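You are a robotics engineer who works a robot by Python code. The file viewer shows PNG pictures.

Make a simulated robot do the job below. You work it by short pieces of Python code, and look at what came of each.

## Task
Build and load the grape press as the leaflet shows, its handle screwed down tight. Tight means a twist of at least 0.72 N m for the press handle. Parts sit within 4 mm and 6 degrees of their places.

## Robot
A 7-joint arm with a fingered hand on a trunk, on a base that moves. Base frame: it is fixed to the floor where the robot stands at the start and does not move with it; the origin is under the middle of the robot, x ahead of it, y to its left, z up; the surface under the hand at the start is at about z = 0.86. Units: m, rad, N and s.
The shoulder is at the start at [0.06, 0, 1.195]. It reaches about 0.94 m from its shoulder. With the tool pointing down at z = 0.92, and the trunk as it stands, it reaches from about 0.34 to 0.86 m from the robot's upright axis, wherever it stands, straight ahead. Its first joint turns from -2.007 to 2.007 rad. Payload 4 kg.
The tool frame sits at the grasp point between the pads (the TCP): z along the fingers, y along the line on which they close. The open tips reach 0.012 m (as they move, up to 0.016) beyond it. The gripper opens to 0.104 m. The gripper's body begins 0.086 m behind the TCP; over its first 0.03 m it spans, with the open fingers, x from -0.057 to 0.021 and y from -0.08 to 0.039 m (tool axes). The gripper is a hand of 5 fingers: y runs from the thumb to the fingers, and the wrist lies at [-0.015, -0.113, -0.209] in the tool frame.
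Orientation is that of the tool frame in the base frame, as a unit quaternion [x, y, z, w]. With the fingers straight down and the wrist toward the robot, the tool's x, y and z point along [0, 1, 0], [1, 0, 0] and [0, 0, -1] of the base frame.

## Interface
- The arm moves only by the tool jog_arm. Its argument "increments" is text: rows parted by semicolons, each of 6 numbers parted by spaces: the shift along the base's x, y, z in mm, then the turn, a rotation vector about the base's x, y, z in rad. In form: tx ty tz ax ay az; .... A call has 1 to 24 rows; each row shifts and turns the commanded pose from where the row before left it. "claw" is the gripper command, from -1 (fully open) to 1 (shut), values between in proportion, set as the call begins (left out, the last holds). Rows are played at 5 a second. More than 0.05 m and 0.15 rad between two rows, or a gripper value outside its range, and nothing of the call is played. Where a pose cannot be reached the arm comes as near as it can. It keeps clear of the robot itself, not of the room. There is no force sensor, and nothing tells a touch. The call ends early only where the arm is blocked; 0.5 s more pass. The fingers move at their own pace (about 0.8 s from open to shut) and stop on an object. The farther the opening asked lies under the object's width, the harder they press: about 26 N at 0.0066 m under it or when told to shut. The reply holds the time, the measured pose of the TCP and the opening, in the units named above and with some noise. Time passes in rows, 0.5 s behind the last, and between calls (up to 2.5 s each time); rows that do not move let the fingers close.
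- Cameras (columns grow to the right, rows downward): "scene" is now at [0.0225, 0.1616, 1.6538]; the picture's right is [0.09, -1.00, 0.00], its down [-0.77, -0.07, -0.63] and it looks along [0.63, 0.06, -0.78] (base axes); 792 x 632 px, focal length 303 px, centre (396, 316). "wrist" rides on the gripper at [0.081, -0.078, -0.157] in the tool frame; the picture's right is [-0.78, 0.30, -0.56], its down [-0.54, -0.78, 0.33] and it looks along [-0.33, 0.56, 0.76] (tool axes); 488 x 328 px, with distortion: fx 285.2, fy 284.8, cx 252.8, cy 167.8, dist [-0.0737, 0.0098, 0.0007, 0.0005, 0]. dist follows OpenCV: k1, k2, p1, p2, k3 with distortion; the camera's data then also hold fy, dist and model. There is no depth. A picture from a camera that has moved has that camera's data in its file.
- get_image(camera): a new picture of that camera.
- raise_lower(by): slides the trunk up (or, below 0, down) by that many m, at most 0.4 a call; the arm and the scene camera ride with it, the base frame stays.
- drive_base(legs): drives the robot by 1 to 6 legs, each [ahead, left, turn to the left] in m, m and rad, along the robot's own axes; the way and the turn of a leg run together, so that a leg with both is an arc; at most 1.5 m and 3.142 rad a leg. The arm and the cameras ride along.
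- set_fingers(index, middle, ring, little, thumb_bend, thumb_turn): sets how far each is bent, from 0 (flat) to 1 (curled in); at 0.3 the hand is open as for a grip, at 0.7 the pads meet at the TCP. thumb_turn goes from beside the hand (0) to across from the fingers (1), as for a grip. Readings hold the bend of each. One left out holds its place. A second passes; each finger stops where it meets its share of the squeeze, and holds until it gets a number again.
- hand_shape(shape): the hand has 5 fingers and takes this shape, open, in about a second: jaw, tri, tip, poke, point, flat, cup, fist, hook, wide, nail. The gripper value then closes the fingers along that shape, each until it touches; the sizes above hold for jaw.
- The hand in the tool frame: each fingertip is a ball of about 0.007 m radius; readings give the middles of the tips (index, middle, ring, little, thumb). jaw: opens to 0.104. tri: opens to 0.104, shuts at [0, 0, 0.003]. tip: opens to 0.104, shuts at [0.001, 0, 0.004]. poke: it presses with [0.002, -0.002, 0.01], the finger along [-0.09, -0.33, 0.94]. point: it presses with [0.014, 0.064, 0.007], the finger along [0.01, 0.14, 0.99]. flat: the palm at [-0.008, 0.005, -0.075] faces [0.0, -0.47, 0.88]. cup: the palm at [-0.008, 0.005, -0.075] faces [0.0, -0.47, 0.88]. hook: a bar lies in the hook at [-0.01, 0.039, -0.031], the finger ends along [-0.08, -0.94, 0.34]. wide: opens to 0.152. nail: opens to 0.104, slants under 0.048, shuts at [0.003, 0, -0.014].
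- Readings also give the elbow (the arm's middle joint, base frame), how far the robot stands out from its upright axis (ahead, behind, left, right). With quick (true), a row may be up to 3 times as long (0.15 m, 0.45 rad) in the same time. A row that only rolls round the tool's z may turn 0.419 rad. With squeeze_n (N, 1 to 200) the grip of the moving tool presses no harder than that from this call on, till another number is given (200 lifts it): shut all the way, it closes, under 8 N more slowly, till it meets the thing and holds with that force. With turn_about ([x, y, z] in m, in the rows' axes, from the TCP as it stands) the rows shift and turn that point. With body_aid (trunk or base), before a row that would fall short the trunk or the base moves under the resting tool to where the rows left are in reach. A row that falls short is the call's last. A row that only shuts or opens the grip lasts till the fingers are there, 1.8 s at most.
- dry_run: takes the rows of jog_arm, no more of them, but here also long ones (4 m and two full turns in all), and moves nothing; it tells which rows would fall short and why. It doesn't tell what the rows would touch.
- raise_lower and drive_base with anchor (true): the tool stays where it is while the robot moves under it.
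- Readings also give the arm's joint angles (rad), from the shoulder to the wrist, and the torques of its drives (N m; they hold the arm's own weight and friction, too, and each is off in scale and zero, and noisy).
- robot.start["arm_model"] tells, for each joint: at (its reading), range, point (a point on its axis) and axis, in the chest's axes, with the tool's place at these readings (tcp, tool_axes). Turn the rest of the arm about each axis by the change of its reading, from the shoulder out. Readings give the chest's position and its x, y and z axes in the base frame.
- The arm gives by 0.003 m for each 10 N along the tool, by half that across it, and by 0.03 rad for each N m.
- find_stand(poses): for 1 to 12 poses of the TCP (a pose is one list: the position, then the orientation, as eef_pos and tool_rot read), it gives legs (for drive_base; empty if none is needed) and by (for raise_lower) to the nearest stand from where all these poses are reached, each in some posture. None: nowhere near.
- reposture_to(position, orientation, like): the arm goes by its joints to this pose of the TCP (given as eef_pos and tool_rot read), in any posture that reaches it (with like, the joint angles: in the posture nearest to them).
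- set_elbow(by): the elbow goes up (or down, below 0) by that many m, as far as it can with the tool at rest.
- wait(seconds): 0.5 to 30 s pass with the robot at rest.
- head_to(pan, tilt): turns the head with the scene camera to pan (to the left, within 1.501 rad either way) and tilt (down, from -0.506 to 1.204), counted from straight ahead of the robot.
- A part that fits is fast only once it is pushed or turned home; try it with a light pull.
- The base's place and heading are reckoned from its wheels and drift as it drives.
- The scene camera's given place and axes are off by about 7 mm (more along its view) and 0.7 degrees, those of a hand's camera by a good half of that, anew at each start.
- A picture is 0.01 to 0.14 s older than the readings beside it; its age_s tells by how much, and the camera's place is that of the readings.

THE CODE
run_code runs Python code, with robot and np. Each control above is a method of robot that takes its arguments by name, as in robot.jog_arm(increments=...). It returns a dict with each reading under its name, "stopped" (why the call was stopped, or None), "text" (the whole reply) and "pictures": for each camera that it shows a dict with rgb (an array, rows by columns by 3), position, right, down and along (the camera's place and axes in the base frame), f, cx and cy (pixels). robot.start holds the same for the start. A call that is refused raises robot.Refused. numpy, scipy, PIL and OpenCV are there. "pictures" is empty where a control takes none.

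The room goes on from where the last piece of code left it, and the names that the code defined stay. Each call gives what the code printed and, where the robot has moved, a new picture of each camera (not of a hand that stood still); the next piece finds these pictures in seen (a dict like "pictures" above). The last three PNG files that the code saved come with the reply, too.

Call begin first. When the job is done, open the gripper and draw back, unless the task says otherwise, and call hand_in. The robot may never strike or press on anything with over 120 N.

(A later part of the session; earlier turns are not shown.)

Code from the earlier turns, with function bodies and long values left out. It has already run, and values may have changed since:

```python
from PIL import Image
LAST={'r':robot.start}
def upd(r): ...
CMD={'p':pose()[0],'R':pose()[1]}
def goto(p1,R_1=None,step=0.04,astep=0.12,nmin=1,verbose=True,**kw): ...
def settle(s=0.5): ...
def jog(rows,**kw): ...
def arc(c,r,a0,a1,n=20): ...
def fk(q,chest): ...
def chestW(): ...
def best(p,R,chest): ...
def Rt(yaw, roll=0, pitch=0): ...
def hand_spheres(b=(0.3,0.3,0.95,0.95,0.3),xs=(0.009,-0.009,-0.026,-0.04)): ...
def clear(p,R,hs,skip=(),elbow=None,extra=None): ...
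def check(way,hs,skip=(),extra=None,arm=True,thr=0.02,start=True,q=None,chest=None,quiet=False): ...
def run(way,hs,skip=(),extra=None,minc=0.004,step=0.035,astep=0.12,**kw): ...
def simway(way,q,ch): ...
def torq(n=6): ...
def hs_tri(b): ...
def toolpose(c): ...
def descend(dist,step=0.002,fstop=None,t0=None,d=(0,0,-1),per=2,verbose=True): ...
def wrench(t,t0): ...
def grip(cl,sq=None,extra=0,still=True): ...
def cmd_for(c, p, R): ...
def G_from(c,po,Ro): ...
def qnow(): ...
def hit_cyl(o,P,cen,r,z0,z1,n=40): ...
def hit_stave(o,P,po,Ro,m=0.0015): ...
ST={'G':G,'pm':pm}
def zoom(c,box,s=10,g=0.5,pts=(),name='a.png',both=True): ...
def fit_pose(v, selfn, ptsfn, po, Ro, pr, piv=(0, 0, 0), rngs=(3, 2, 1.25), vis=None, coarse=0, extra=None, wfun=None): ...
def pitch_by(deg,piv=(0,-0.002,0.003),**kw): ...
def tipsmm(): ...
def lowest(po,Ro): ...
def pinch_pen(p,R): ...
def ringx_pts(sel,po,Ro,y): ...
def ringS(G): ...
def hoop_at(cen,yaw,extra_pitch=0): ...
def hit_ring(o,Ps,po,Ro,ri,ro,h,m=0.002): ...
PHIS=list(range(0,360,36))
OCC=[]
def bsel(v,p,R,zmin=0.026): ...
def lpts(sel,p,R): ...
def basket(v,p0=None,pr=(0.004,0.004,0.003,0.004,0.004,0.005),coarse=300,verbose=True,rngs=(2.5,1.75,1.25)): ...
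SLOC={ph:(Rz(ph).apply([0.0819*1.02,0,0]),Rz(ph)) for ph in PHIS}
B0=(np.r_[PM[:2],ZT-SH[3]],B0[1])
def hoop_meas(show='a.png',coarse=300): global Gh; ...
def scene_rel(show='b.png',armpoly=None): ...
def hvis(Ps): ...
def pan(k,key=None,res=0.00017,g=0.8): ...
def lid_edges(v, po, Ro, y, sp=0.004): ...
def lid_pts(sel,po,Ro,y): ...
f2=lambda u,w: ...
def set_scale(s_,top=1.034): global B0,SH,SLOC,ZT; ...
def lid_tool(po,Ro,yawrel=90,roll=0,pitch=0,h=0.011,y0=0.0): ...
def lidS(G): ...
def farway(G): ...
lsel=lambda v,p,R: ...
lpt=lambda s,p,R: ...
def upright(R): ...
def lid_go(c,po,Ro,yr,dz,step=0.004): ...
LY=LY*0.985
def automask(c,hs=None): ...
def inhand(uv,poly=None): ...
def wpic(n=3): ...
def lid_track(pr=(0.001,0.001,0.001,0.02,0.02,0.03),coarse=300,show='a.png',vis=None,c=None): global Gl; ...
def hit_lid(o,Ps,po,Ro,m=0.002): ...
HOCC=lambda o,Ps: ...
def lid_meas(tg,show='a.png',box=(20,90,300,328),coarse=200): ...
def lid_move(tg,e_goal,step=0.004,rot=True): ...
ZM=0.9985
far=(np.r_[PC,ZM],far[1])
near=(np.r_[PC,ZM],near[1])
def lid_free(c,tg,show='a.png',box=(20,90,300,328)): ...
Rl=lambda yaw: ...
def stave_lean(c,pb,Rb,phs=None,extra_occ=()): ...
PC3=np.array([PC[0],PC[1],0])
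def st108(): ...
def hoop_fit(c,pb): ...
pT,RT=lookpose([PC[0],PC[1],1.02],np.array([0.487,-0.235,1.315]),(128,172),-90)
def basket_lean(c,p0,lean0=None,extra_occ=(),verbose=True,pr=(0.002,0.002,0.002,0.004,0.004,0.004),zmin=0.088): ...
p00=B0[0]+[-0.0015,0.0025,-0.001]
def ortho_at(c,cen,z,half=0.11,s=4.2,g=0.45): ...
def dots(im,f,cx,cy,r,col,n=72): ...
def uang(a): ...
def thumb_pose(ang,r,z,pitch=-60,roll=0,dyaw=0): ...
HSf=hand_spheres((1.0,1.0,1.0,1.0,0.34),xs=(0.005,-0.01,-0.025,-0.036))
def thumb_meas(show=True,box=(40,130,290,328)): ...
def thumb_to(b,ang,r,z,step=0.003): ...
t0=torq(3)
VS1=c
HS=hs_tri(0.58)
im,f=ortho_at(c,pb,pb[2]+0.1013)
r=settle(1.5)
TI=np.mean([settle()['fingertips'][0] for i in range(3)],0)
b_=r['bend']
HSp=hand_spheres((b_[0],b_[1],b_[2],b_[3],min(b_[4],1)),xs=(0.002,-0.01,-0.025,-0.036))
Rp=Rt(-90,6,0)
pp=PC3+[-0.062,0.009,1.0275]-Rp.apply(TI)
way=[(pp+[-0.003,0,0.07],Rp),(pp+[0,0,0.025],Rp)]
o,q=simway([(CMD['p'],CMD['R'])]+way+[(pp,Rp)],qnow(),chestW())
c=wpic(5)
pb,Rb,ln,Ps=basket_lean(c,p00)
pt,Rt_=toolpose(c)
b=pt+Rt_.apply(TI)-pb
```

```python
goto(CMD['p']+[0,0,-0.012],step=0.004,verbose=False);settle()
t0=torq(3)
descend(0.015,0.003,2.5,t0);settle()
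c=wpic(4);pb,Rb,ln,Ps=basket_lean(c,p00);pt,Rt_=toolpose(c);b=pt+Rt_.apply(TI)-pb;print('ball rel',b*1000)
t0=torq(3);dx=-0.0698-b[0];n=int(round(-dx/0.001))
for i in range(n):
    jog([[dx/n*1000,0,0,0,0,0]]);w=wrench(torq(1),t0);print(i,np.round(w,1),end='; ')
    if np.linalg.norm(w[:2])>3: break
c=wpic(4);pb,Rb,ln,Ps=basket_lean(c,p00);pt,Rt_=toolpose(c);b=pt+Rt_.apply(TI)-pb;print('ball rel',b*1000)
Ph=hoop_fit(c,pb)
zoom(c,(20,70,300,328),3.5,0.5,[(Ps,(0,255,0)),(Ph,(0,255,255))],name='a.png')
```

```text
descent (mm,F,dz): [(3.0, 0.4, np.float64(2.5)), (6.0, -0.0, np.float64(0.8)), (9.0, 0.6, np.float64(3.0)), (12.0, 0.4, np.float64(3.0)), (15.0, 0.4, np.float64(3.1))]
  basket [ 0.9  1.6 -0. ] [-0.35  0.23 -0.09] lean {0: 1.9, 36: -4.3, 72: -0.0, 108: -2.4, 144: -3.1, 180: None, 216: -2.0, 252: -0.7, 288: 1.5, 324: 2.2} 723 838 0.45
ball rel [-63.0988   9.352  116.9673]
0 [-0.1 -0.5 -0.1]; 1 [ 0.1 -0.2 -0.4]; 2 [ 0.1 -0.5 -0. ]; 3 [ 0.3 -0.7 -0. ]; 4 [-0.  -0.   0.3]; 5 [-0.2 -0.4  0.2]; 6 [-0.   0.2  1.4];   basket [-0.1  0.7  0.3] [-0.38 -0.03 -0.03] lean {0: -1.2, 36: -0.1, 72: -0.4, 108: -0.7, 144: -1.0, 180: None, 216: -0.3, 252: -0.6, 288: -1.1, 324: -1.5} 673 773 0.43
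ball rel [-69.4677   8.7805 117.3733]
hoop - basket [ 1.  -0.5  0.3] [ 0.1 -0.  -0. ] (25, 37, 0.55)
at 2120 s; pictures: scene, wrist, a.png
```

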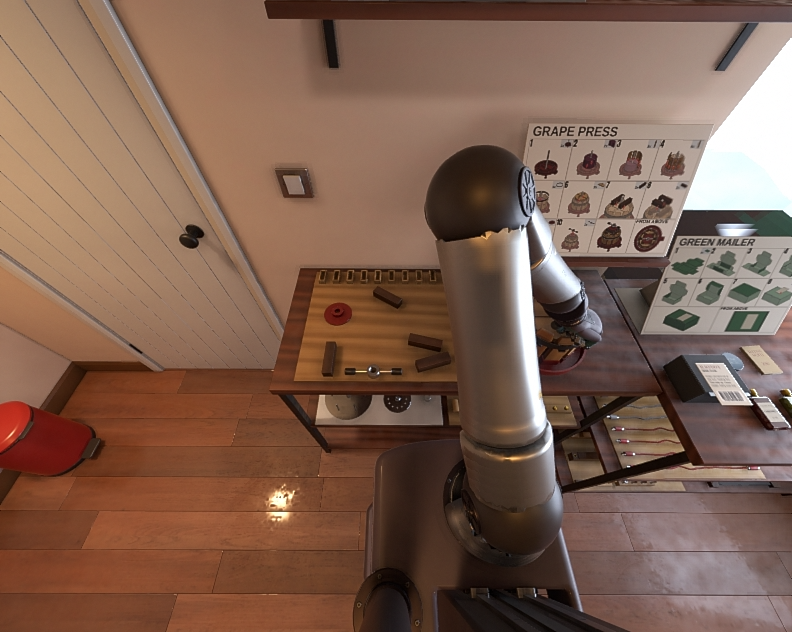

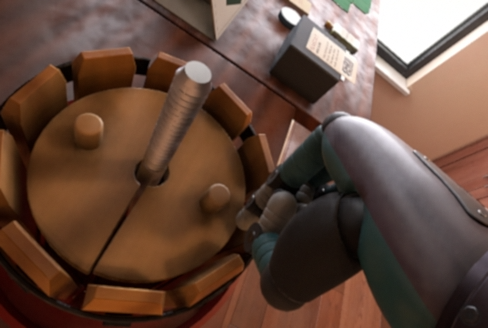

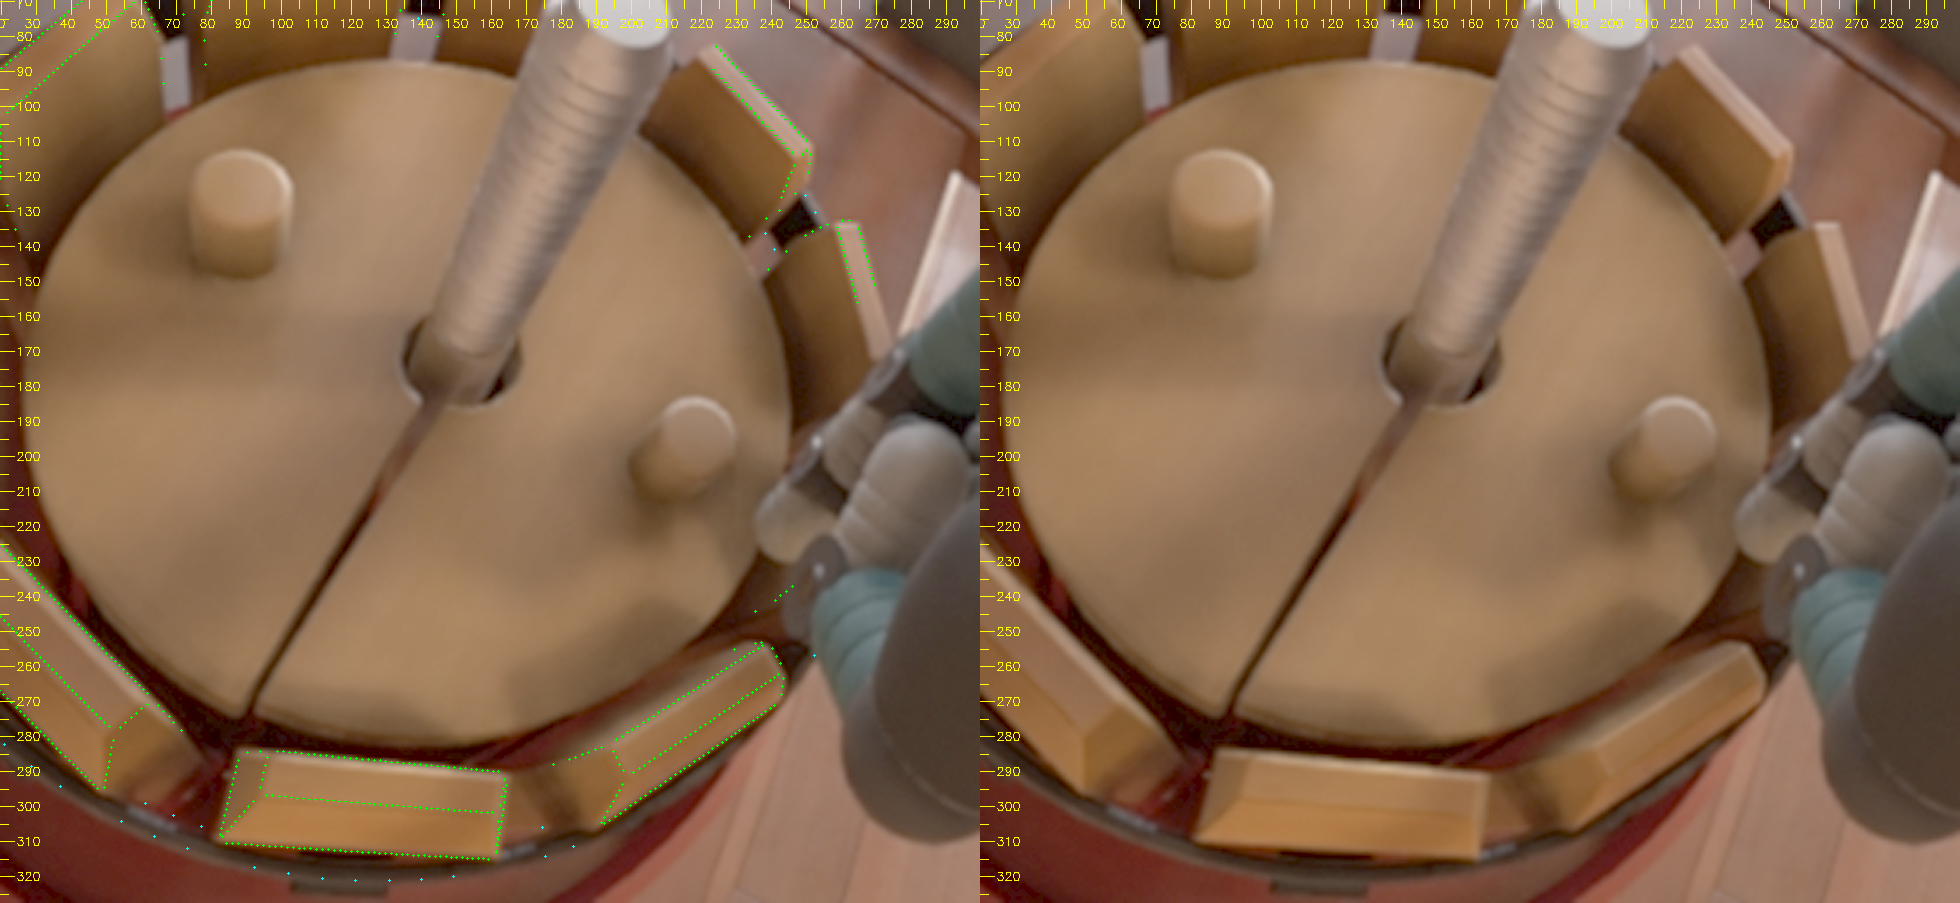

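```python
goto(CMD['p']+[0.004,0,0.001],step=0.002,verbose=False)
goto(CMD['p']+[0,0,0.05],step=0.006,verbose=False)
run([(CMD['p']+[-0.005,0,0.03],CMD['R']),(pT,RT)],HSp,minc=0.008,step=0.015,astep=0.06);settle()
c=wpic(6);VT5=c
pb,Rb,ln,Ps=basket_lean(c,p00)
Ph=hoop_fit(c,pb)
ST['pb']=pb;ST['Rb']=Rb
p0=pb+[0,0,ZM-B0[0][2]+0.002]
PL_=[]
for tg in (near,far):
    po,Ro,inf,Pl=fit_pose(c,lsel,lpt,p0,tg[1],(0.002,0.002,0.002,0.003,0.003,0.03),piv=(0.03,0,0.012),coarse=300,vis=lambda Ps:~hit_cyl(c['position'],Ps,pb[:2],0.0095,1.0,1.113))
    print('lid',np.round((po-p0)*1000,1),np.round(np.degrees((Ro*tg[1].inv()).as_rotvec()),1),inf)
im,f=ortho_at(c,pb,pb[2]+0.1013);dots(im,f,0,0,0.0902,(0,255,255));dots(im,f,0,0,0.095,(255,255,0));dots(im,f,0,0,0.008,(255,0,0),12);dots(im,f,0,0,0.0693,(255,0,0))
Image.fromarray(im).save('a.png')
```

```text
clearance: {} ik err 0.0000 margin 0.62 minq6 0.35 q [-0.13  0.4  -0.86  1.86 -0.    0.74  0.92]
 cmd [ 0.4093 -0.272   1.1409] err mm [-0.3  1.7  2.8] deg [-0.5 -0.   0. ] w 0.0 q [-0.13  0.38 -0.86  1.87 -0.03  0.74  0.94]
  basket [-1.5  1.1 -0.2] [-0.27  0.65 -0.14] lean {0: -0.7, 36: 1.0, 72: 0.6, 108: -0.1, 144: -0.5, 180: -0.2, 216: -0.2, 252: -0.2, 288: -0.2, 324: -0.0} 636 718 0.45
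hoop - basket [1.6 1.  1.9] [-0.1 -0.1  0. ] (45, 53, 0.52)
lid [-1.1  1.4  3. ] [ 0.   0.1 -0.5] (93, 94, 0.2)
lid [-1.5  3.2  2.7] [0. 0. 1.] (92, 92, 0.17)
at 2126 s; pictures: scene, wrist, a.png
```

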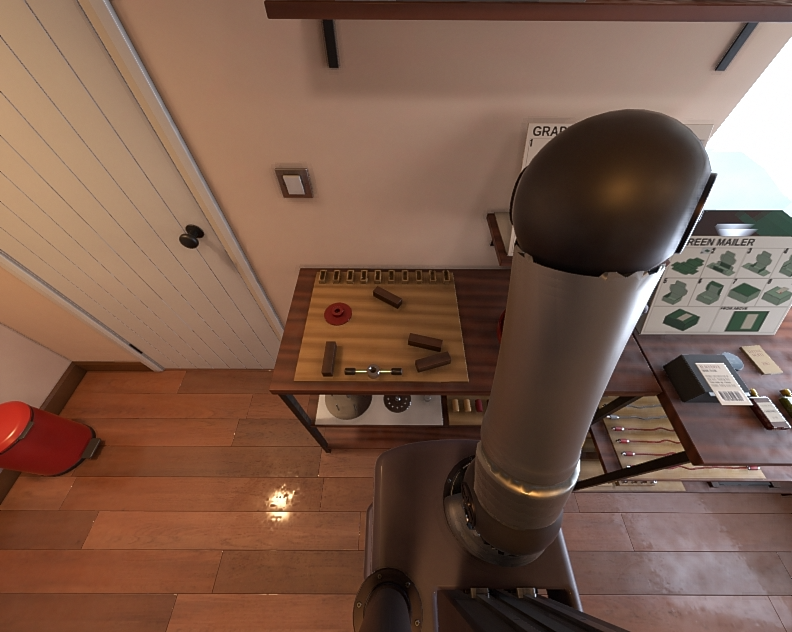

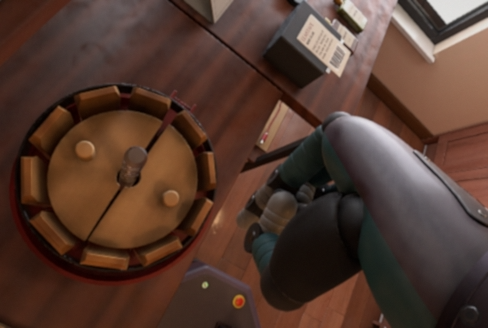

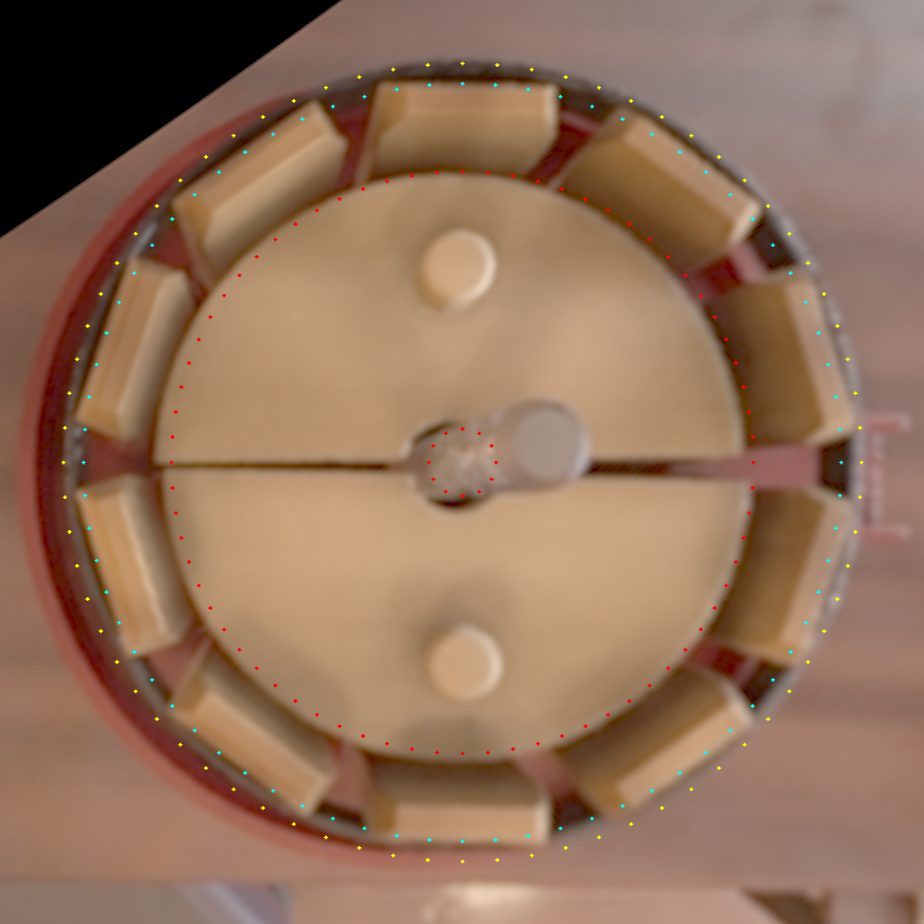

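```python
zoom(VT5,(100,135,160,195),16,0.5,[],name='a.png')
zoom(VS1,(135,110,225,215),9,0.5,[],name='b.png')
```

```text
at 2126 s; pictures: a.png, b.png
```

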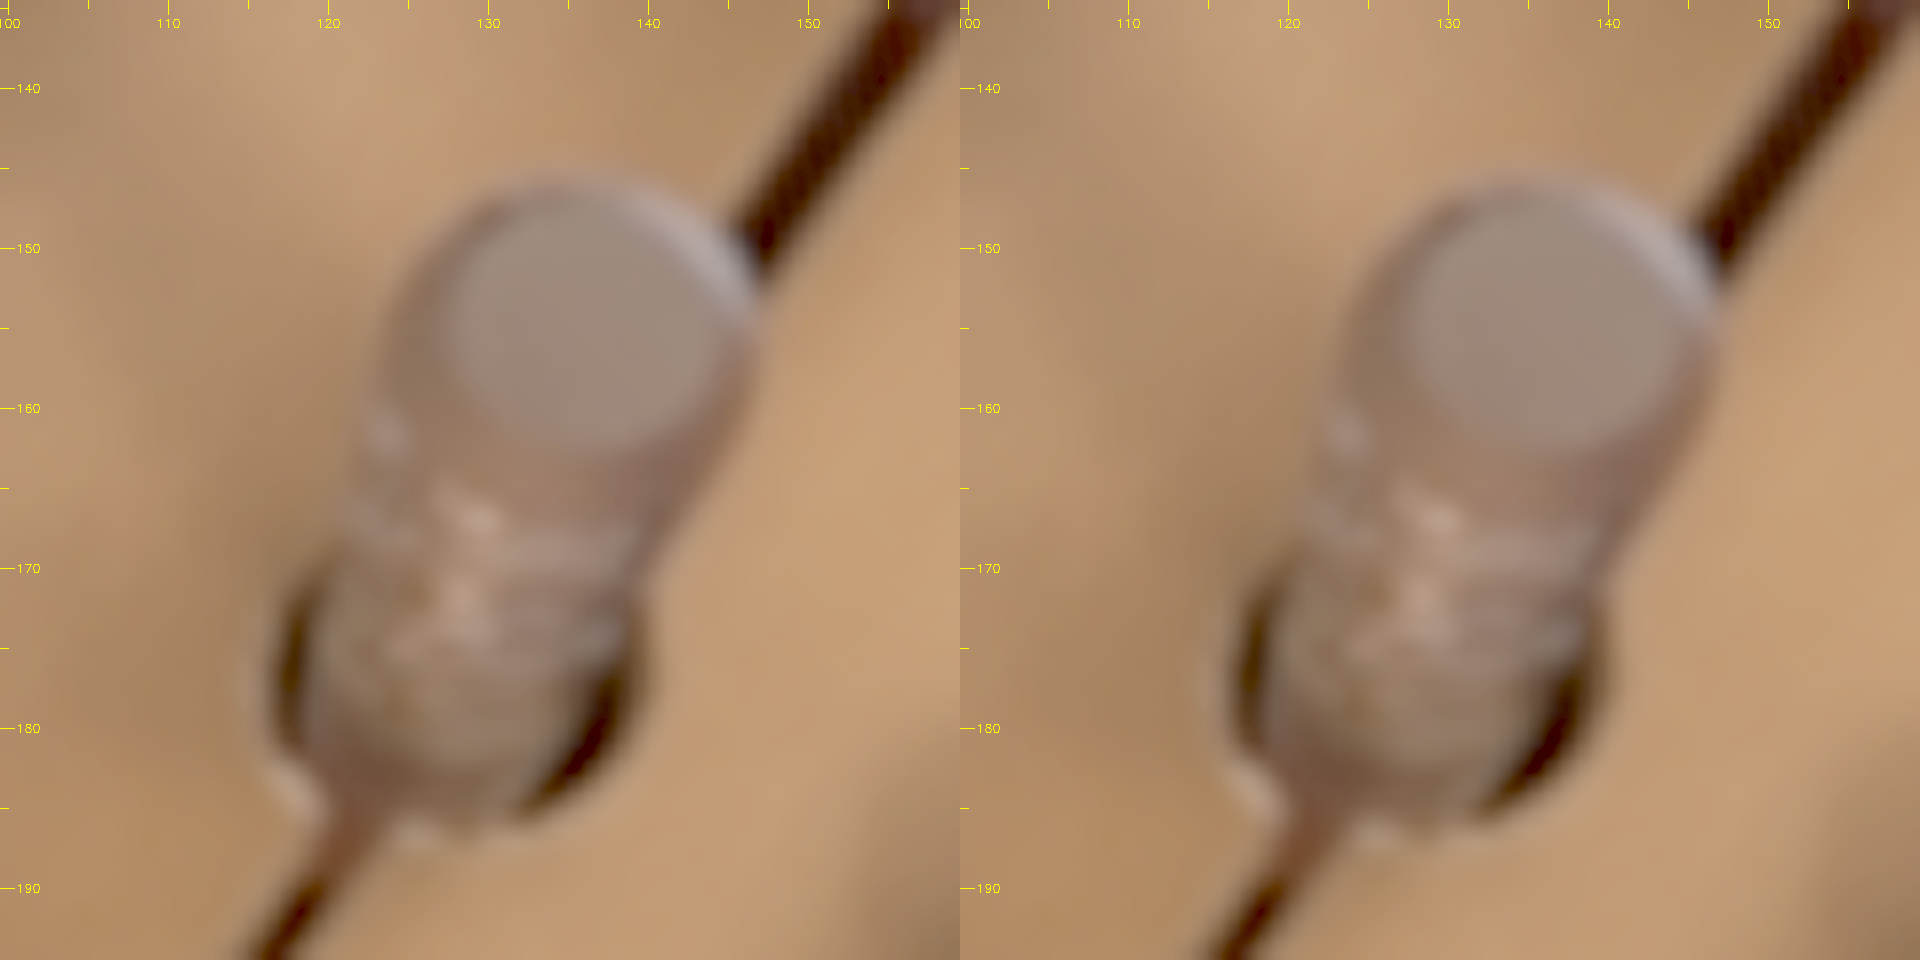

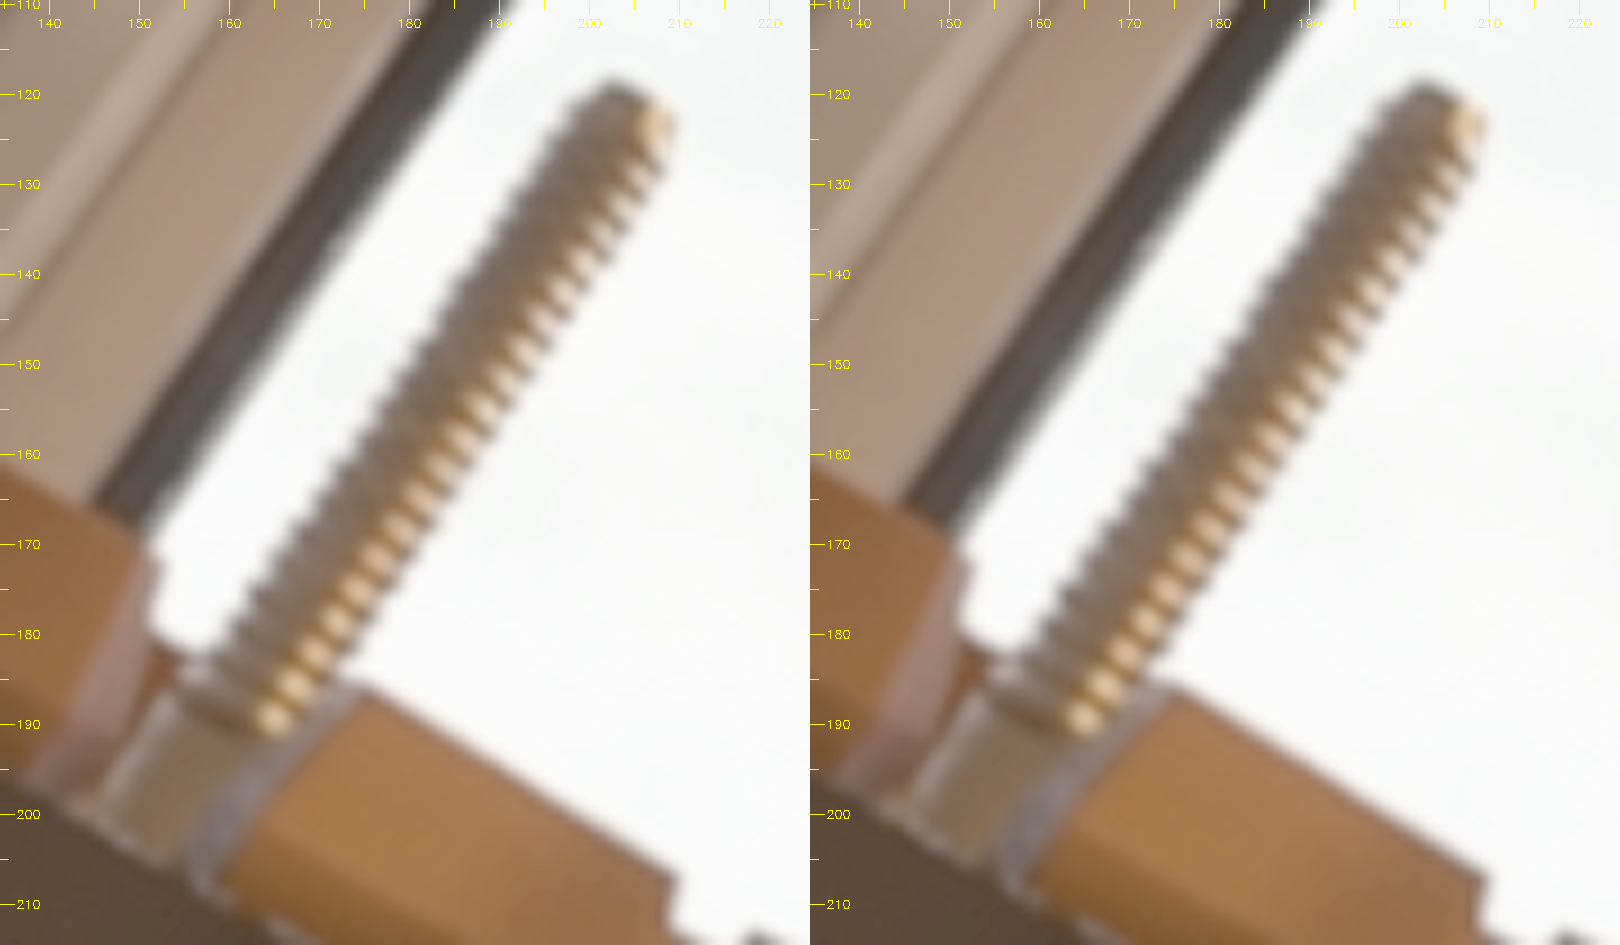

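```python
for yaw,roll,pitch in [(-90,0,-10),(-90,0,-18),(-90,6,-15),(-80,5,-15),(-100,5,-15)]:
    Rp=Rt(yaw,roll,pitch);pp=PC3+[0.016,0.044,1.018]-Rp.apply(TI)
    d=clear(pp+[0,-0.004,0],Rp,HSp,skip=('lidF','lidN','mash'));d2=clear(pp,Rp,HSp,skip=('lidF','lidN','mash'))
    print(yaw,roll,pitch,{k:(round(min(v[0],d2[k][0])*1000),str(v[1])) for k,v in d.items() if min(v[0],d2[k][0])<0.04},best(pp,Rp,chestW()))
```

```text
-90 0 -10 {'leaflet': (32, 'camera'), 'rod': (4, 'middle'), 'hoop': (32, 'thumb'), 'st36': (28, 'thumb'), 'st72': (6, 'thumb'), 'st108': (20, 'thumb'), 'st144': (33, 'little'), 'knobF': (19, 'index'), 'knobN': (34, 'ring')} ('ok margin 0.87', array([-0.51,  1.03, -0.99,  1.78, -0.02,  0.51,  1.48]))
-90 0 -18 {'ledge': (37, 'camera'), 'leaflet': (31, 'camera'), 'rod': (8, 'index'), 'hoop': (27, 'thumb'), 'st36': (28, 'thumb'), 'st72': (2, 'thumb'), 'st108': (18, 'thumb'), 'st144': (32, 'little'), 'knobF': (21, 'index'), 'knobN': (38, 'ring')} ('ok margin 0.86', array([-0.63,  1.18, -1.09,  1.79,  0.  ,  0.5 ,  1.56]))
-90 6 -15 {'rod': (3, 'index'), 'hoop': (29, 'thumb'), 'st36': (30, 'thumb'), 'st72': (4, 'thumb'), 'st108': (16, 'thumb'), 'st144': (26, 'little'), 'knobF': (22, 'index'), 'knobN': (32, 'ring')} ('ok margin 0.80', array([-0.62,  1.14, -1.1 ,  1.86,  0.1 ,  0.39,  1.53]))
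-80 5 -15 {'rod': (8, 'index'), 'hoop': (30, 'thumb'), 'st36': (32, 'thumb'), 'st72': (5, 'thumb'), 'st108': (14, 'thumb'), 'st144': (27, 'little'), 'knobF': (20, 'index'), 'knobN': (32, 'ring')} ('ok margin 0.72', array([-0.61,  1.09, -1.08,  1.94,  0.09,  0.2 ,  1.39]))
-100 5 -15 {'leaflet': (23, 'camera'), 'rod': (1, 'index'), 'hoop': (29, 'thumb'), 'st36': (26, 'thumb'), 'st72': (3, 'thumb'), 'st108': (16, 'ring'), 'st144': (28, 'little'), 'knobF': (24, 'index'), 'knobN': (36, 'ring')} ('ok margin 0.91', array([-0.6 ,  1.18, -1.1 ,  1.74,  0.1 ,  0.62,  1.64]))
at 2126 s; pictures: none, as the robot has not moved
```

```python
HS=hs_tri(0.6)
pk,Rk=lid_tool(far[0],far[1],90,0,0,y0=0.0015);print(pk)
for roll,pitch in [(0,0),(-3,0),(-3,4),(3,0)]:
    p_,R_=lid_tool(far[0],far[1],90,roll,pitch,y0=0.0015)
    print(roll,pitch,{k:(round(v[0]*1000),str(v[1])) for k,v in clear(p_,R_,HS,skip=('lidF','knobF','mash')).items() if v[0]<0.05})
way=[([0.45,-0.14,1.16],Rt(-60)),([0.53,0.0,1.11],Rt(0)),([0.56,0.04,1.08],Rt(45)),([0.52,0.0,1.13],Rt(90)),([0.515,-0.2,1.15],Rk),(pk+[-0.012,0,0.125],Rk),(pk+[0,0,0.07],Rk),(pk+[0,0,0.025],Rk)]
o,q=simway([(CMD['p'],CMD['R'])]+way+[(pk,Rk)],qnow(),chestW());print('\n'.join(o))
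check(way,HS,thr=0.05)
```

```text
[ 0.537  -0.2805  1.0248]
0 0 {'ledge': (15, 'palm'), 'leaflet': (27, 'palm'), 'rod': (15, 'palm'), 'hoop': (28, 'middle'), 'st0': (16, 'ring'), 'st36': (7, 'middle'), 'st72': (25, 'index'), 'st288': (31, 'thumb'), 'st324': (18, 'thumb'), 'lidN': (2, 'index')}
-3 0 {'ledge': (20, 'palm'), 'leaflet': (32, 'palm'), 'rod': (10, 'palm'), 'hoop': (28, 'middle'), 'st0': (16, 'middle'), 'st36': (7, 'middle'), 'st72': (25, 'index'), 'st108': (49, 'index'), 'st288': (31, 'thumb'), 'st324': (19, 'thumb'), 'lidN': (1, 'index')}
-3 4 {'ledge': (19, 'palm'), 'leaflet': (32, 'palm'), 'rod': (12, 'palm'), 'hoop': (28, 'middle'), 'st0': (16, 'middle'), 'st36': (5, 'middle'), 'st72': (21, 'index'), 'st108': (46, 'index'), 'st288': (33, 'thumb'), 'st324': (20, 'thumb'), 'lidN': (0, 'index')}
3 0 {'ledge': (10, 'palm'), 'leaflet': (22, 'palm'), 'rod': (20, 'palm'), 'hoop': (28, 'middle'), 'st0': (14, 'ring'), 'st36': (6, 'middle'), 'st72': (25, 'index'), 'st288': (31, 'thumb'), 'st324': (17, 'thumb'), 'lidN': (1, 'middle')}
[0] amp 1.0 mg 0.51 q6min 0.59 e 0.000 q [-0.76  0.19 -1.    2.08 -0.58  0.59  1.28]
[1] amp 2.1 mg 0.51 q6min 0.17 e 0.000 q [ 0.13  0.3   0.09  2.03  0.02  0.17 -0.07]
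[2] amp 3.1 mg 0.63 q6min 0.17 e 0.000 q [ 0.76  0.71  0.86  1.79 -0.02  0.42 -0.92]
[3] amp 0.9 mg 0.88 q6min 0.48 e 0.000 q [ 0.94  0.88  1.13  1.55 -0.14  1.13 -1.52]
[4] amp 1.1 mg 0.49 q6min 1.15 e 0.000 q [ 1.12  0.99  1.08  1.19 -0.2   1.52 -1.78]
[5] amp 1.8 mg 0.29 q6min 1.55 e 0.000 q [ 1.07  1.11  1.02  0.87 -0.26  1.72 -1.89]
[6] amp 0.8 mg 0.30 q6min 1.64 e 0.000 q [ 1.04  1.19  0.99  0.87 -0.3   1.64 -1.92]
[7] amp 0.7 mg 0.38 q6min 1.58 e 0.000 q [ 1.05  1.25  0.97  0.9  -0.32  1.58 -1.95]
[8] amp 0.8 mg 0.44 q6min 1.54 e 0.000 q [ 1.04  1.28  0.96  0.9  -0.34  1.54 -1.97]
clearance: {'knobF': (14, 'index', 7), 'st36': (18, 'middle', 7), 'st0': (19, 'middle', 7), 'rod': (20, 'index', 6), 'ledge': (20, 'little', 7), 'st324': (24, 'thumb', 7), 'lidN': (27, 'index', 7), 'lidF': (28, 'index', 7), 'leaflet': (34, 'little', 7), 'st72': (37, 'index', 7), 'mash': (40, 'index', 7), 'st288': (41, 'thumb', 7), 'hoop': (41, 'middle', 7)} ik err 0.0000 margin 0.29 minq6 0.17 q [ 1.02  1.22  0.89  0.9  -0.25  1.57 -1.99]
at 2126 s; pictures: none, as the robot has not moved
```

```python
r=upd(robot.hand_shape(shape='tri'));grip(0.5,200)
way=[([0.45,-0.14,1.16],Rt(-60)),([0.56,0.0,1.10],Rt(-10)),([0.58,0.06,1.07],Rt(40)),([0.52,0.02,1.12],Rt(88))]
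o,q=simway([(CMD['p'],CMD['R'])]+way,qnow(),chestW());print('\n'.join(o))
run(way,HS,minc=0.02,step=0.03,astep=0.1);settle()
pk,Rk=lid_tool(far[0],far[1],90,-2,0,y0=0.0015)
way=[([0.515,-0.2,1.15],Rk),(pk+[-0.012,0,0.125],Rk),(pk+[0,0,0.07],Rk),(pk+[0,0,0.025],Rk)]
o,q=simway([(CMD['p'],CMD['R'])]+way+[(pk,Rk)],qnow(),chestW());print('\n'.join(o));print(fk(q,chestW())[2][3])
check(way,HS,thr=0.05)
```

```text
grip w 0.0249 [0.59, 0.6, 0.95, 0.96, 0.61, 1.0] [[7.8, 20.2, 3.9], [-9.0, 19.6, 4.3], [-25.6, -6.9, -55.4], [-37.1, -8.0, -61.8], [0.2, -21.6, 3.1]]
[0] amp 1.0 mg 0.51 q6min 0.59 e 0.000 q [-0.76  0.19 -1.    2.08 -0.58  0.59  1.28]
[1] amp 1.6 mg 0.52 q6min 0.18 e 0.000 q [-0.17  0.39 -0.19  1.95 -0.24  0.18  0.41]
[2] amp 2.8 mg 0.71 q6min 0.16 e 0.000 q [ 0.7   0.76  0.88  1.76 -0.3   0.36 -0.57]
[3] amp 1.4 mg 0.90 q6min 0.41 e 0.000 q [ 0.98  1.01  1.29  1.59 -0.35  1.09 -1.32]
clearance: {} ik err 0.0000 margin 0.52 minq6 0.16 q [ 0.96  0.96  1.24  1.59 -0.28  1.07 -1.37]
 cmd [0.52 0.02 1.12] err mm [-1.6  1.   3. ] deg [0.2 0.3 0.1] w 0.0249 q [ 0.98  0.99  1.29  1.59 -0.33  1.09 -1.33]
[0] amp 1.0 mg 0.49 q6min 1.10 e 0.000 q [ 1.21  1.09  1.28  1.23 -0.37  1.52 -1.69]
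[1] amp 1.7 mg 0.30 q6min 1.54 e 0.000 q [ 1.14  1.17  1.23  0.91 -0.42  1.71 -1.82]
[2] amp 0.7 mg 0.31 q6min 1.64 e 0.000 q [ 1.12  1.25  1.2   0.92 -0.46  1.64 -1.86]
[3] amp 0.7 mg 0.39 q6min 1.57 e 0.000 q [ 1.12  1.31  1.17  0.94 -0.49  1.57 -1.89]
[4] amp 0.7 mg 0.45 q6min 1.54 e 0.000 q [ 1.12  1.35  1.15  0.95 -0.51  1.54 -1.91]
[ 0.2116 -0.3052  1.3022]
clearance: {'knobF': (13, 'index', 3), 'st36': (19, 'middle', 3), 'st0': (19, 'middle', 3), 'rod': (20, 'index', 2), 'ledge': (23, 'little', 3), 'st324': (24, 'thumb', 3), 'lidN': (27, 'index', 3), 'lidF': (28, 'index', 3), 'leaflet': (36, 'little', 3), 'st72': (37, 'index', 3), 'mash': (40, 'index', 3), 'st288': (41, 'thumb', 3), 'hoop': (41, 'middle', 3)} ik err 0.0000 margin 0.32 minq6 1.08 q [ 1.07  1.23  0.97  0.94 -0.3   1.53 -1.98]
at 2139 s; pictures: scene, wrist
```

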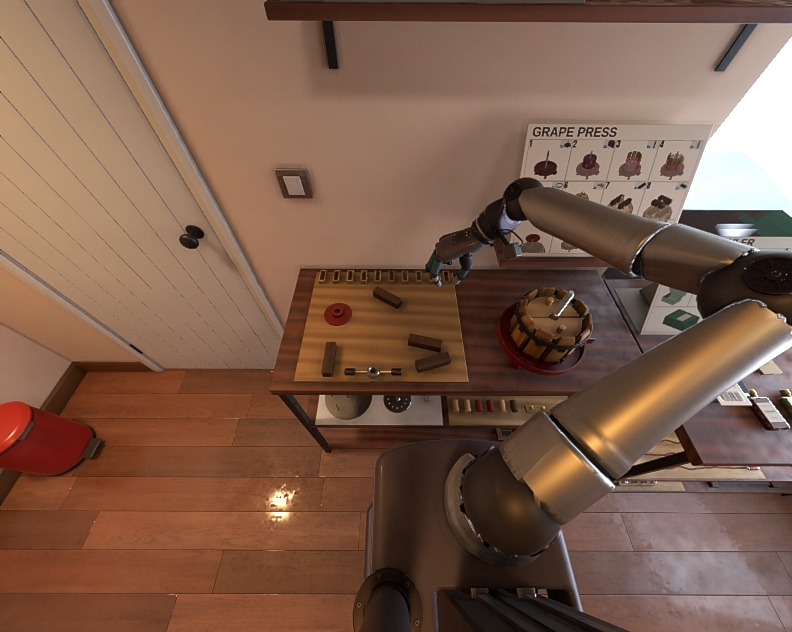

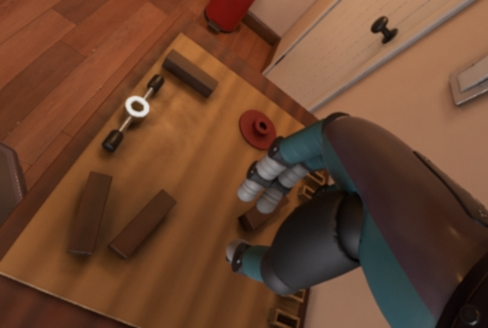

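```python
run(way[:3],HS,minc=0.012,step=0.02,astep=0.06);settle()
def lids_meas(c,pb,Rb,show='a.png',box=(20,90,300,328),which=(0,1)):
    out=[];PS=[]
    def vis(Ps):
        o=c['position'];ok=~hit_cyl(o,Ps,pb[:2],0.0095,1.0,1.113)
        for ph in PHIS: ok&=~hit_stave(o,Ps,pb+B0[1].apply(SLOC[ph][0]),B0[1]*SLOC[ph][1])
        for f in OCC: ok&=~f(o,Ps)
        return ok
    dR=Rb*B0[1].inv();p0=pb+[0,0,0.1]+dR.apply([0,0,ZM-B0[0][2]-0.1+0.002])
    for k in which:
        tg=(near,far)[k]
        po,Ro,inf,Pl=fit_pose(c,lsel,lpt,p0,dR*tg[1],(0.002,0.002,0.002,0.003,0.003,0.03),piv=(0.03,0,0.012),coarse=300,vis=vis)
        e=po-p0;rv=(c['position']-po-Ro.apply([0.03,0,0.012]));e0=e-rv/rv[2]*e[2]
        print('  lid',('near','far')[k],np.round(e*1000,1),'at nominal height',np.round(e0[:2]*1000,1),np.round(np.degrees((Ro*(dR*tg[1]).inv()).as_rotvec()),1),inf);out.append((po,Ro));PS.append(Pl)
    if show: zoom(c,box,3.5,0.55,[(P_,(0,255,255)) for P_ in PS],name=show)
    return out
c=wpic(6);pb,Rb,ln,Ps=basket_lean(c,B0[0],pr=(0.003,0.003,0.003,0.004,0.004,0.004));ST['pb']=pb;ST['Rb']=Rb
L_=lids_meas(c,pb,Rb)
```

```text
clearance: {} ik err 0.0000 margin 0.32 minq6 1.08 q [ 1.07  1.18  1.    0.92 -0.29  1.6  -1.94]
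 cmd [ 0.5369 -0.2805  1.0948] err mm [0.5 0.4 4.4] deg [0.4 0.4 0.2] w 0.0249 q [ 1.11  1.25  1.2   0.9  -0.46  1.65 -1.86]
  basket [ 1.7  4.6 -3.6] [ 0.08 -0.61 -0.24] lean {0: 0.9, 36: 1.8, 72: 1.3, 108: 1.0, 144: 0.2, 180: 4.0, 216: 1.9, 252: 2.2, 288: 2.3, 324: 1.9} 608 692 0.44
  lid near [-2.4 -2.7  3.7] at nominal height [-2.3 -1.4] [ 0.1  0.1 -0.2] (105, 108, 0.32)
  lid far [-2.5 -1.6  4.5] at nominal height [-1.2 -0. ] [ 0.  -0.   1.4] (92, 94, 0.23)
at 2144 s; pictures: scene, wrist, a.png
```

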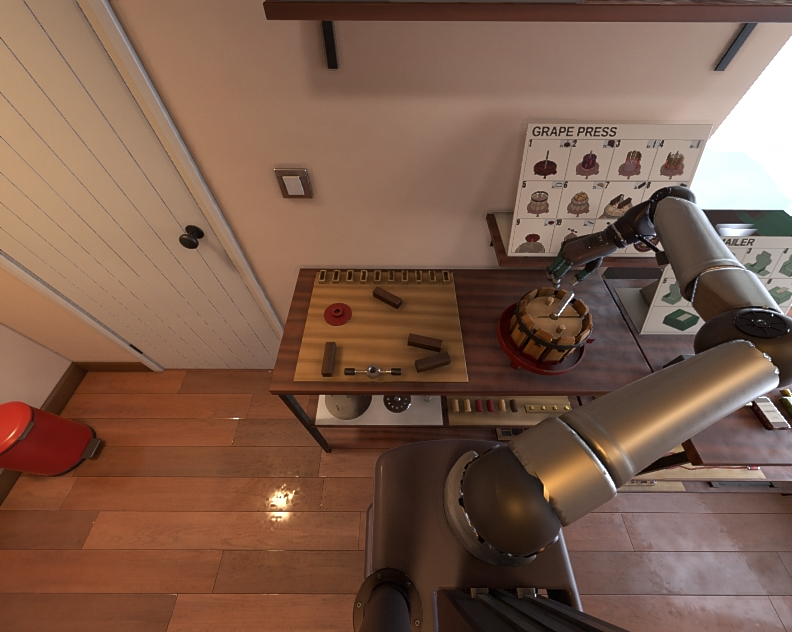

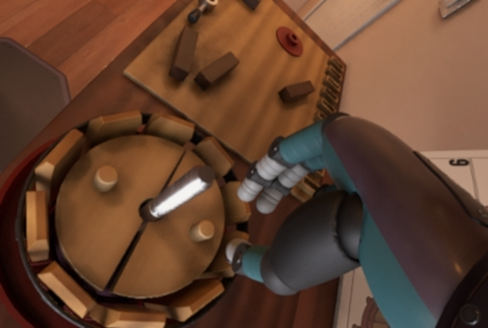

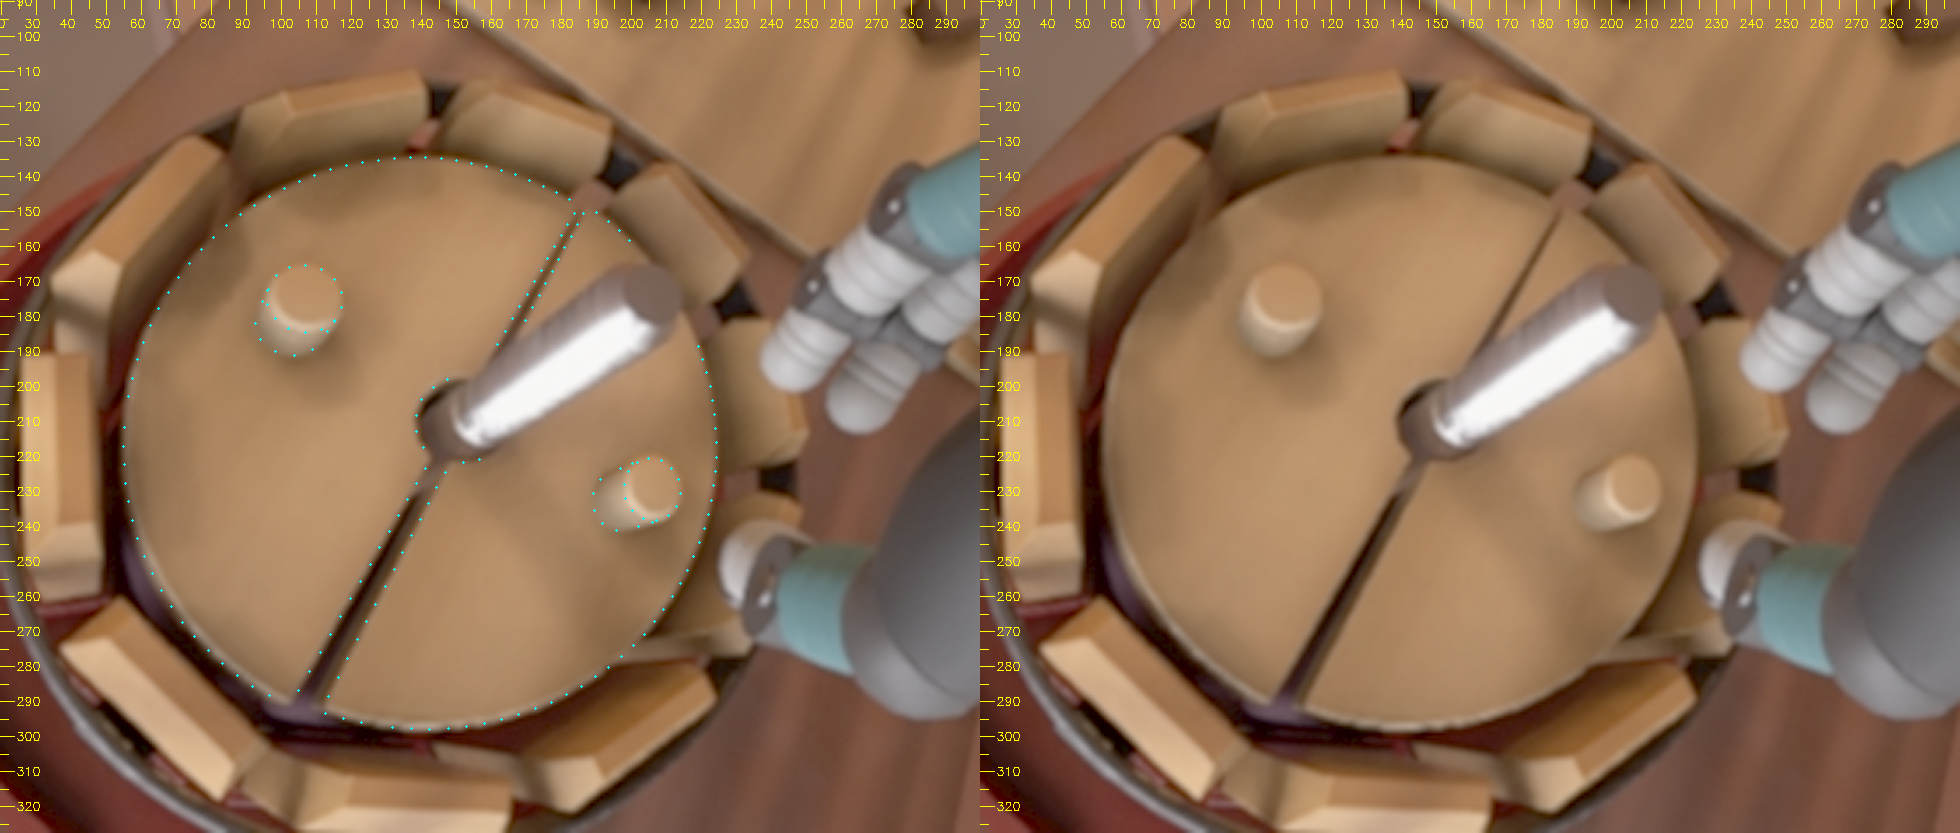

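```python
VF1=c
for v in (VT5,VF1):
    pb,Rb,Ps=basket(v,B0[0]+[0,0.002,0],pr=(0.003,0.003,0.003,0.004,0.004,0.004),coarse=600)
    L_=lids_meas(v,pb,Rb,show=None);print('  cam rel',np.round((v['position']-pb)*1000))
ST['pb']=pb;ST['Rb']=Rb
top=pb+[0,0,0.1]+(Rb*B0[1].inv()).apply([0,0,0.0987]);base=pb+[0,0,0.1]
zoom(VF1,(130,155,220,235),10,0.6,[(arc(top,0.006,0,6.28,24)[0],(255,0,0)),(arc(base,0.008,0,6.28,24)[0],(0,255,0))],name='a.png')
```

```text
basket shift mm [-1.1  1.3 -0. ] rot [ 0.36  0.51 -0.03] (622, 741, 0.44)
  lid near [-1.5  1.1  2.7] at nominal height [-1.7  0.8] [-0.   0.  -0.5] (93, 94, 0.2)
  lid far [-1.8  2.9  3. ] at nominal height [-1.5  2.5] [-0.  -0.1  1.1] (91, 91, 0.17)
  cam rel [ -7.  45. 404.]
  basket shift mm [ 1.2  2.6 -0.2] rot [ 0.82 -1.02 -0.2 ] (628, 789, 0.49)
  lid near [-2.  -0.8  0.4] at nominal height [-2.  -0.7] [-0.2  0.2 -0.2] (106, 109, 0.34)
  lid far [-2.   0.3  0.7] at nominal height [-1.8  0.5] [-0.2  0.   1.5] (91, 94, 0.25)
  cam rel [-42. -81. 339.]
at 2144 s; pictures: a.png
```

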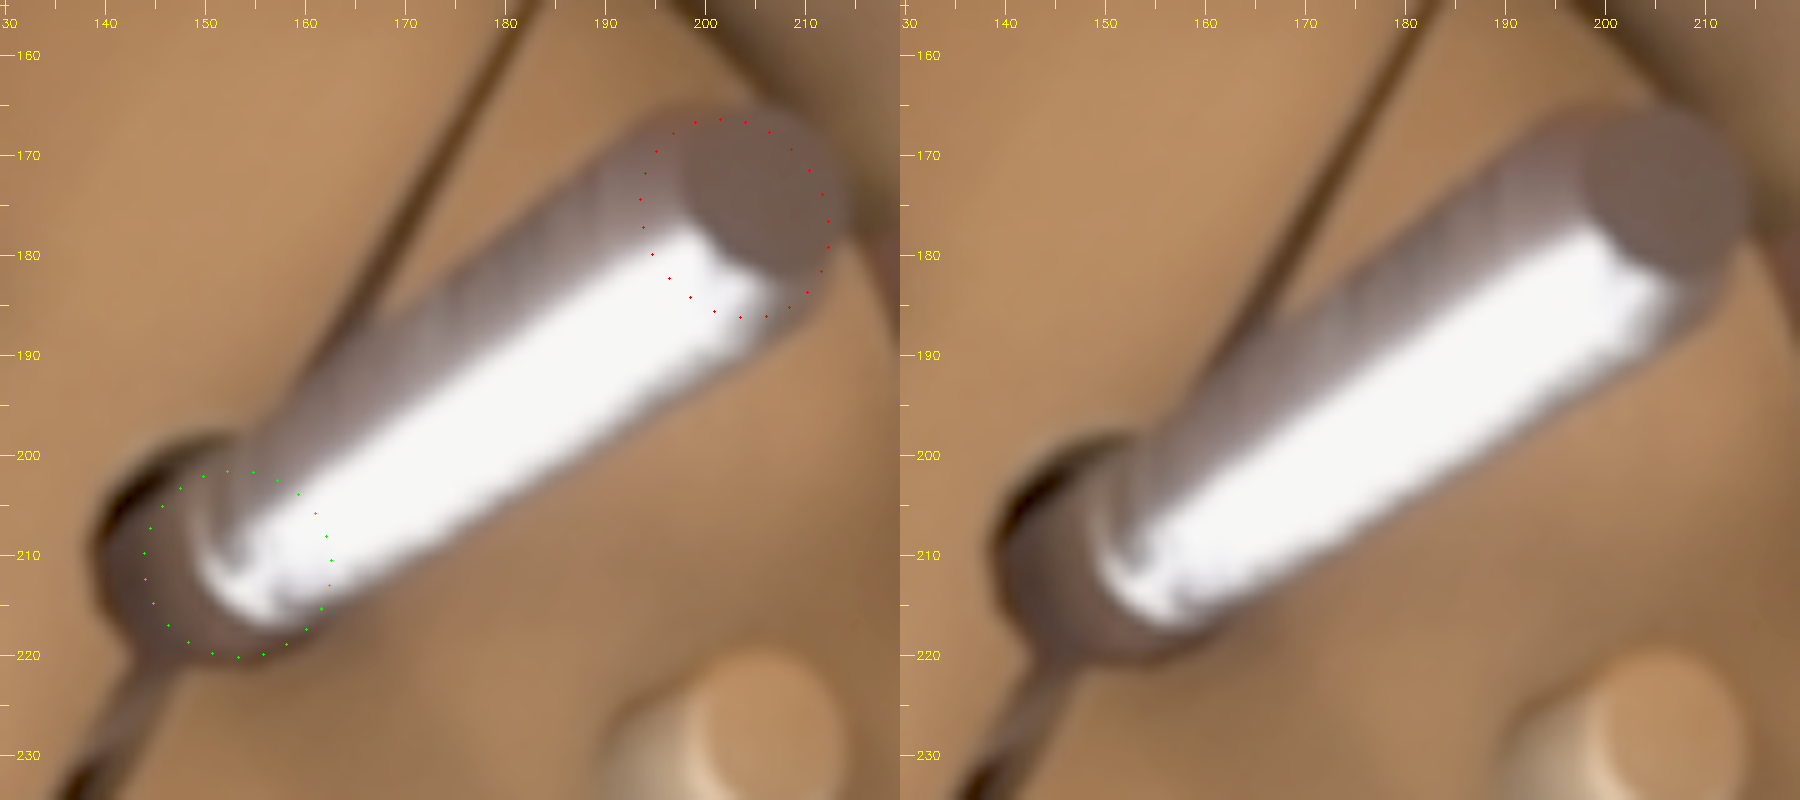

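```python
po,Ro=L_[1]
pg,Rg=lid_tool(po,upright(Ro),90,-2,0,y0=0.0015);pc,_=cmd_for(VF1,pg,Rg)
run([(pc+[0,0,0.02],Rg)],HS,minc=0.005,skip=('knobF',),step=0.006,astep=0.03);settle()
c=wpic(5);pb,Rb,Ps=basket(c,ST['pb'],pr=(0.003,0.003,0.003,0.004,0.004,0.004));ST['pb']=pb;ST['Rb']=Rb
L_=lids_meas(c,pb,Rb,show=None);po,Ro=L_[1]
pg,Rg=lid_tool(po,upright(Ro),90,-2,0,y0=0.0015);pc,_=cmd_for(c,pg,Rg);print(pc-CMD['p'])
goto(pc+[0,0,0.012],Rg,step=0.003,astep=0.02,verbose=False);settle()
t0=torq(3);descend(0.012,0.002,2.5,t0);settle()
c=wpic(5);pb,Rb,Ps=basket(c,ST['pb'],pr=(0.003,0.003,0.003,0.004,0.004,0.004));ST['pb']=pb;ST['Rb']=Rb
L_=lids_meas(c,pb,Rb);po,Ro=L_[1];G=G_from(c,po,Ro);print('knob mid in tool',(G[0]+G[1].apply([LY[4],0,LY[3]+0.011]))*1000)
```

```text
clearance: {'st36': (15, 'middle', 0), 'st0': (18, 'middle', 0)} ik err 0.0000 margin 0.37 minq6 1.55 q [ 1.1   1.3   1.1   0.95 -0.44  1.55 -1.93]
 cmd [ 0.536  -0.2769  1.0436] err mm [-1.  -0.8  2.9] deg [ 0.5  0.4 -0.2] w 0.0249 q [ 1.11  1.31  1.16  0.95 -0.48  1.58 -1.9 ]
  basket shift mm [ 1.4  1.8 -1.2] rot [ 0.66 -1.67 -0.43] (632, 949, 0.56)
  lid near [-2.  -0.5 -0.7] at nominal height [-2.  -0.8] [-0.3  0.3 -0. ] (100, 109, 0.49)
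  lid far [-1.8  0.4 -1. ] at nominal height [-2.1 -0. ] [-0.   0.1  1.7] (72, 75, 0.33)
[ 0.0017  0.0007 -0.0214]
descent (mm,F,dz): [(2.0, 0.5, np.float64(3.9)), (4.0, 0.7, np.float64(4.0)), (6.0, 0.8, np.float64(4.2)), (8.0, 0.9, np.float64(4.5)), (10.0, 0.4, np.float64(2.8)), (12.0, 0.2, np.float64(3.2))]
  basket shift mm [ 1.2  3.  -0.9] rot [ 0.69 -1.71 -0.57] (648, 1047, 0.58)
  lid near [-1.8 -0.5 -0.9] at nominal height [-1.8 -0.9] [-0.2  0.3  0.1] (100, 108, 0.5)
  lid far [-1.6  0.4 -1. ] at nominal height [-2.1 -0.1] [-0.1  0.1  1.9] (65, 69, 0.39)
knob mid in tool [1.1565 0.8944 2.6472]
at 2155 s; pictures: scene, wrist, a.png
```

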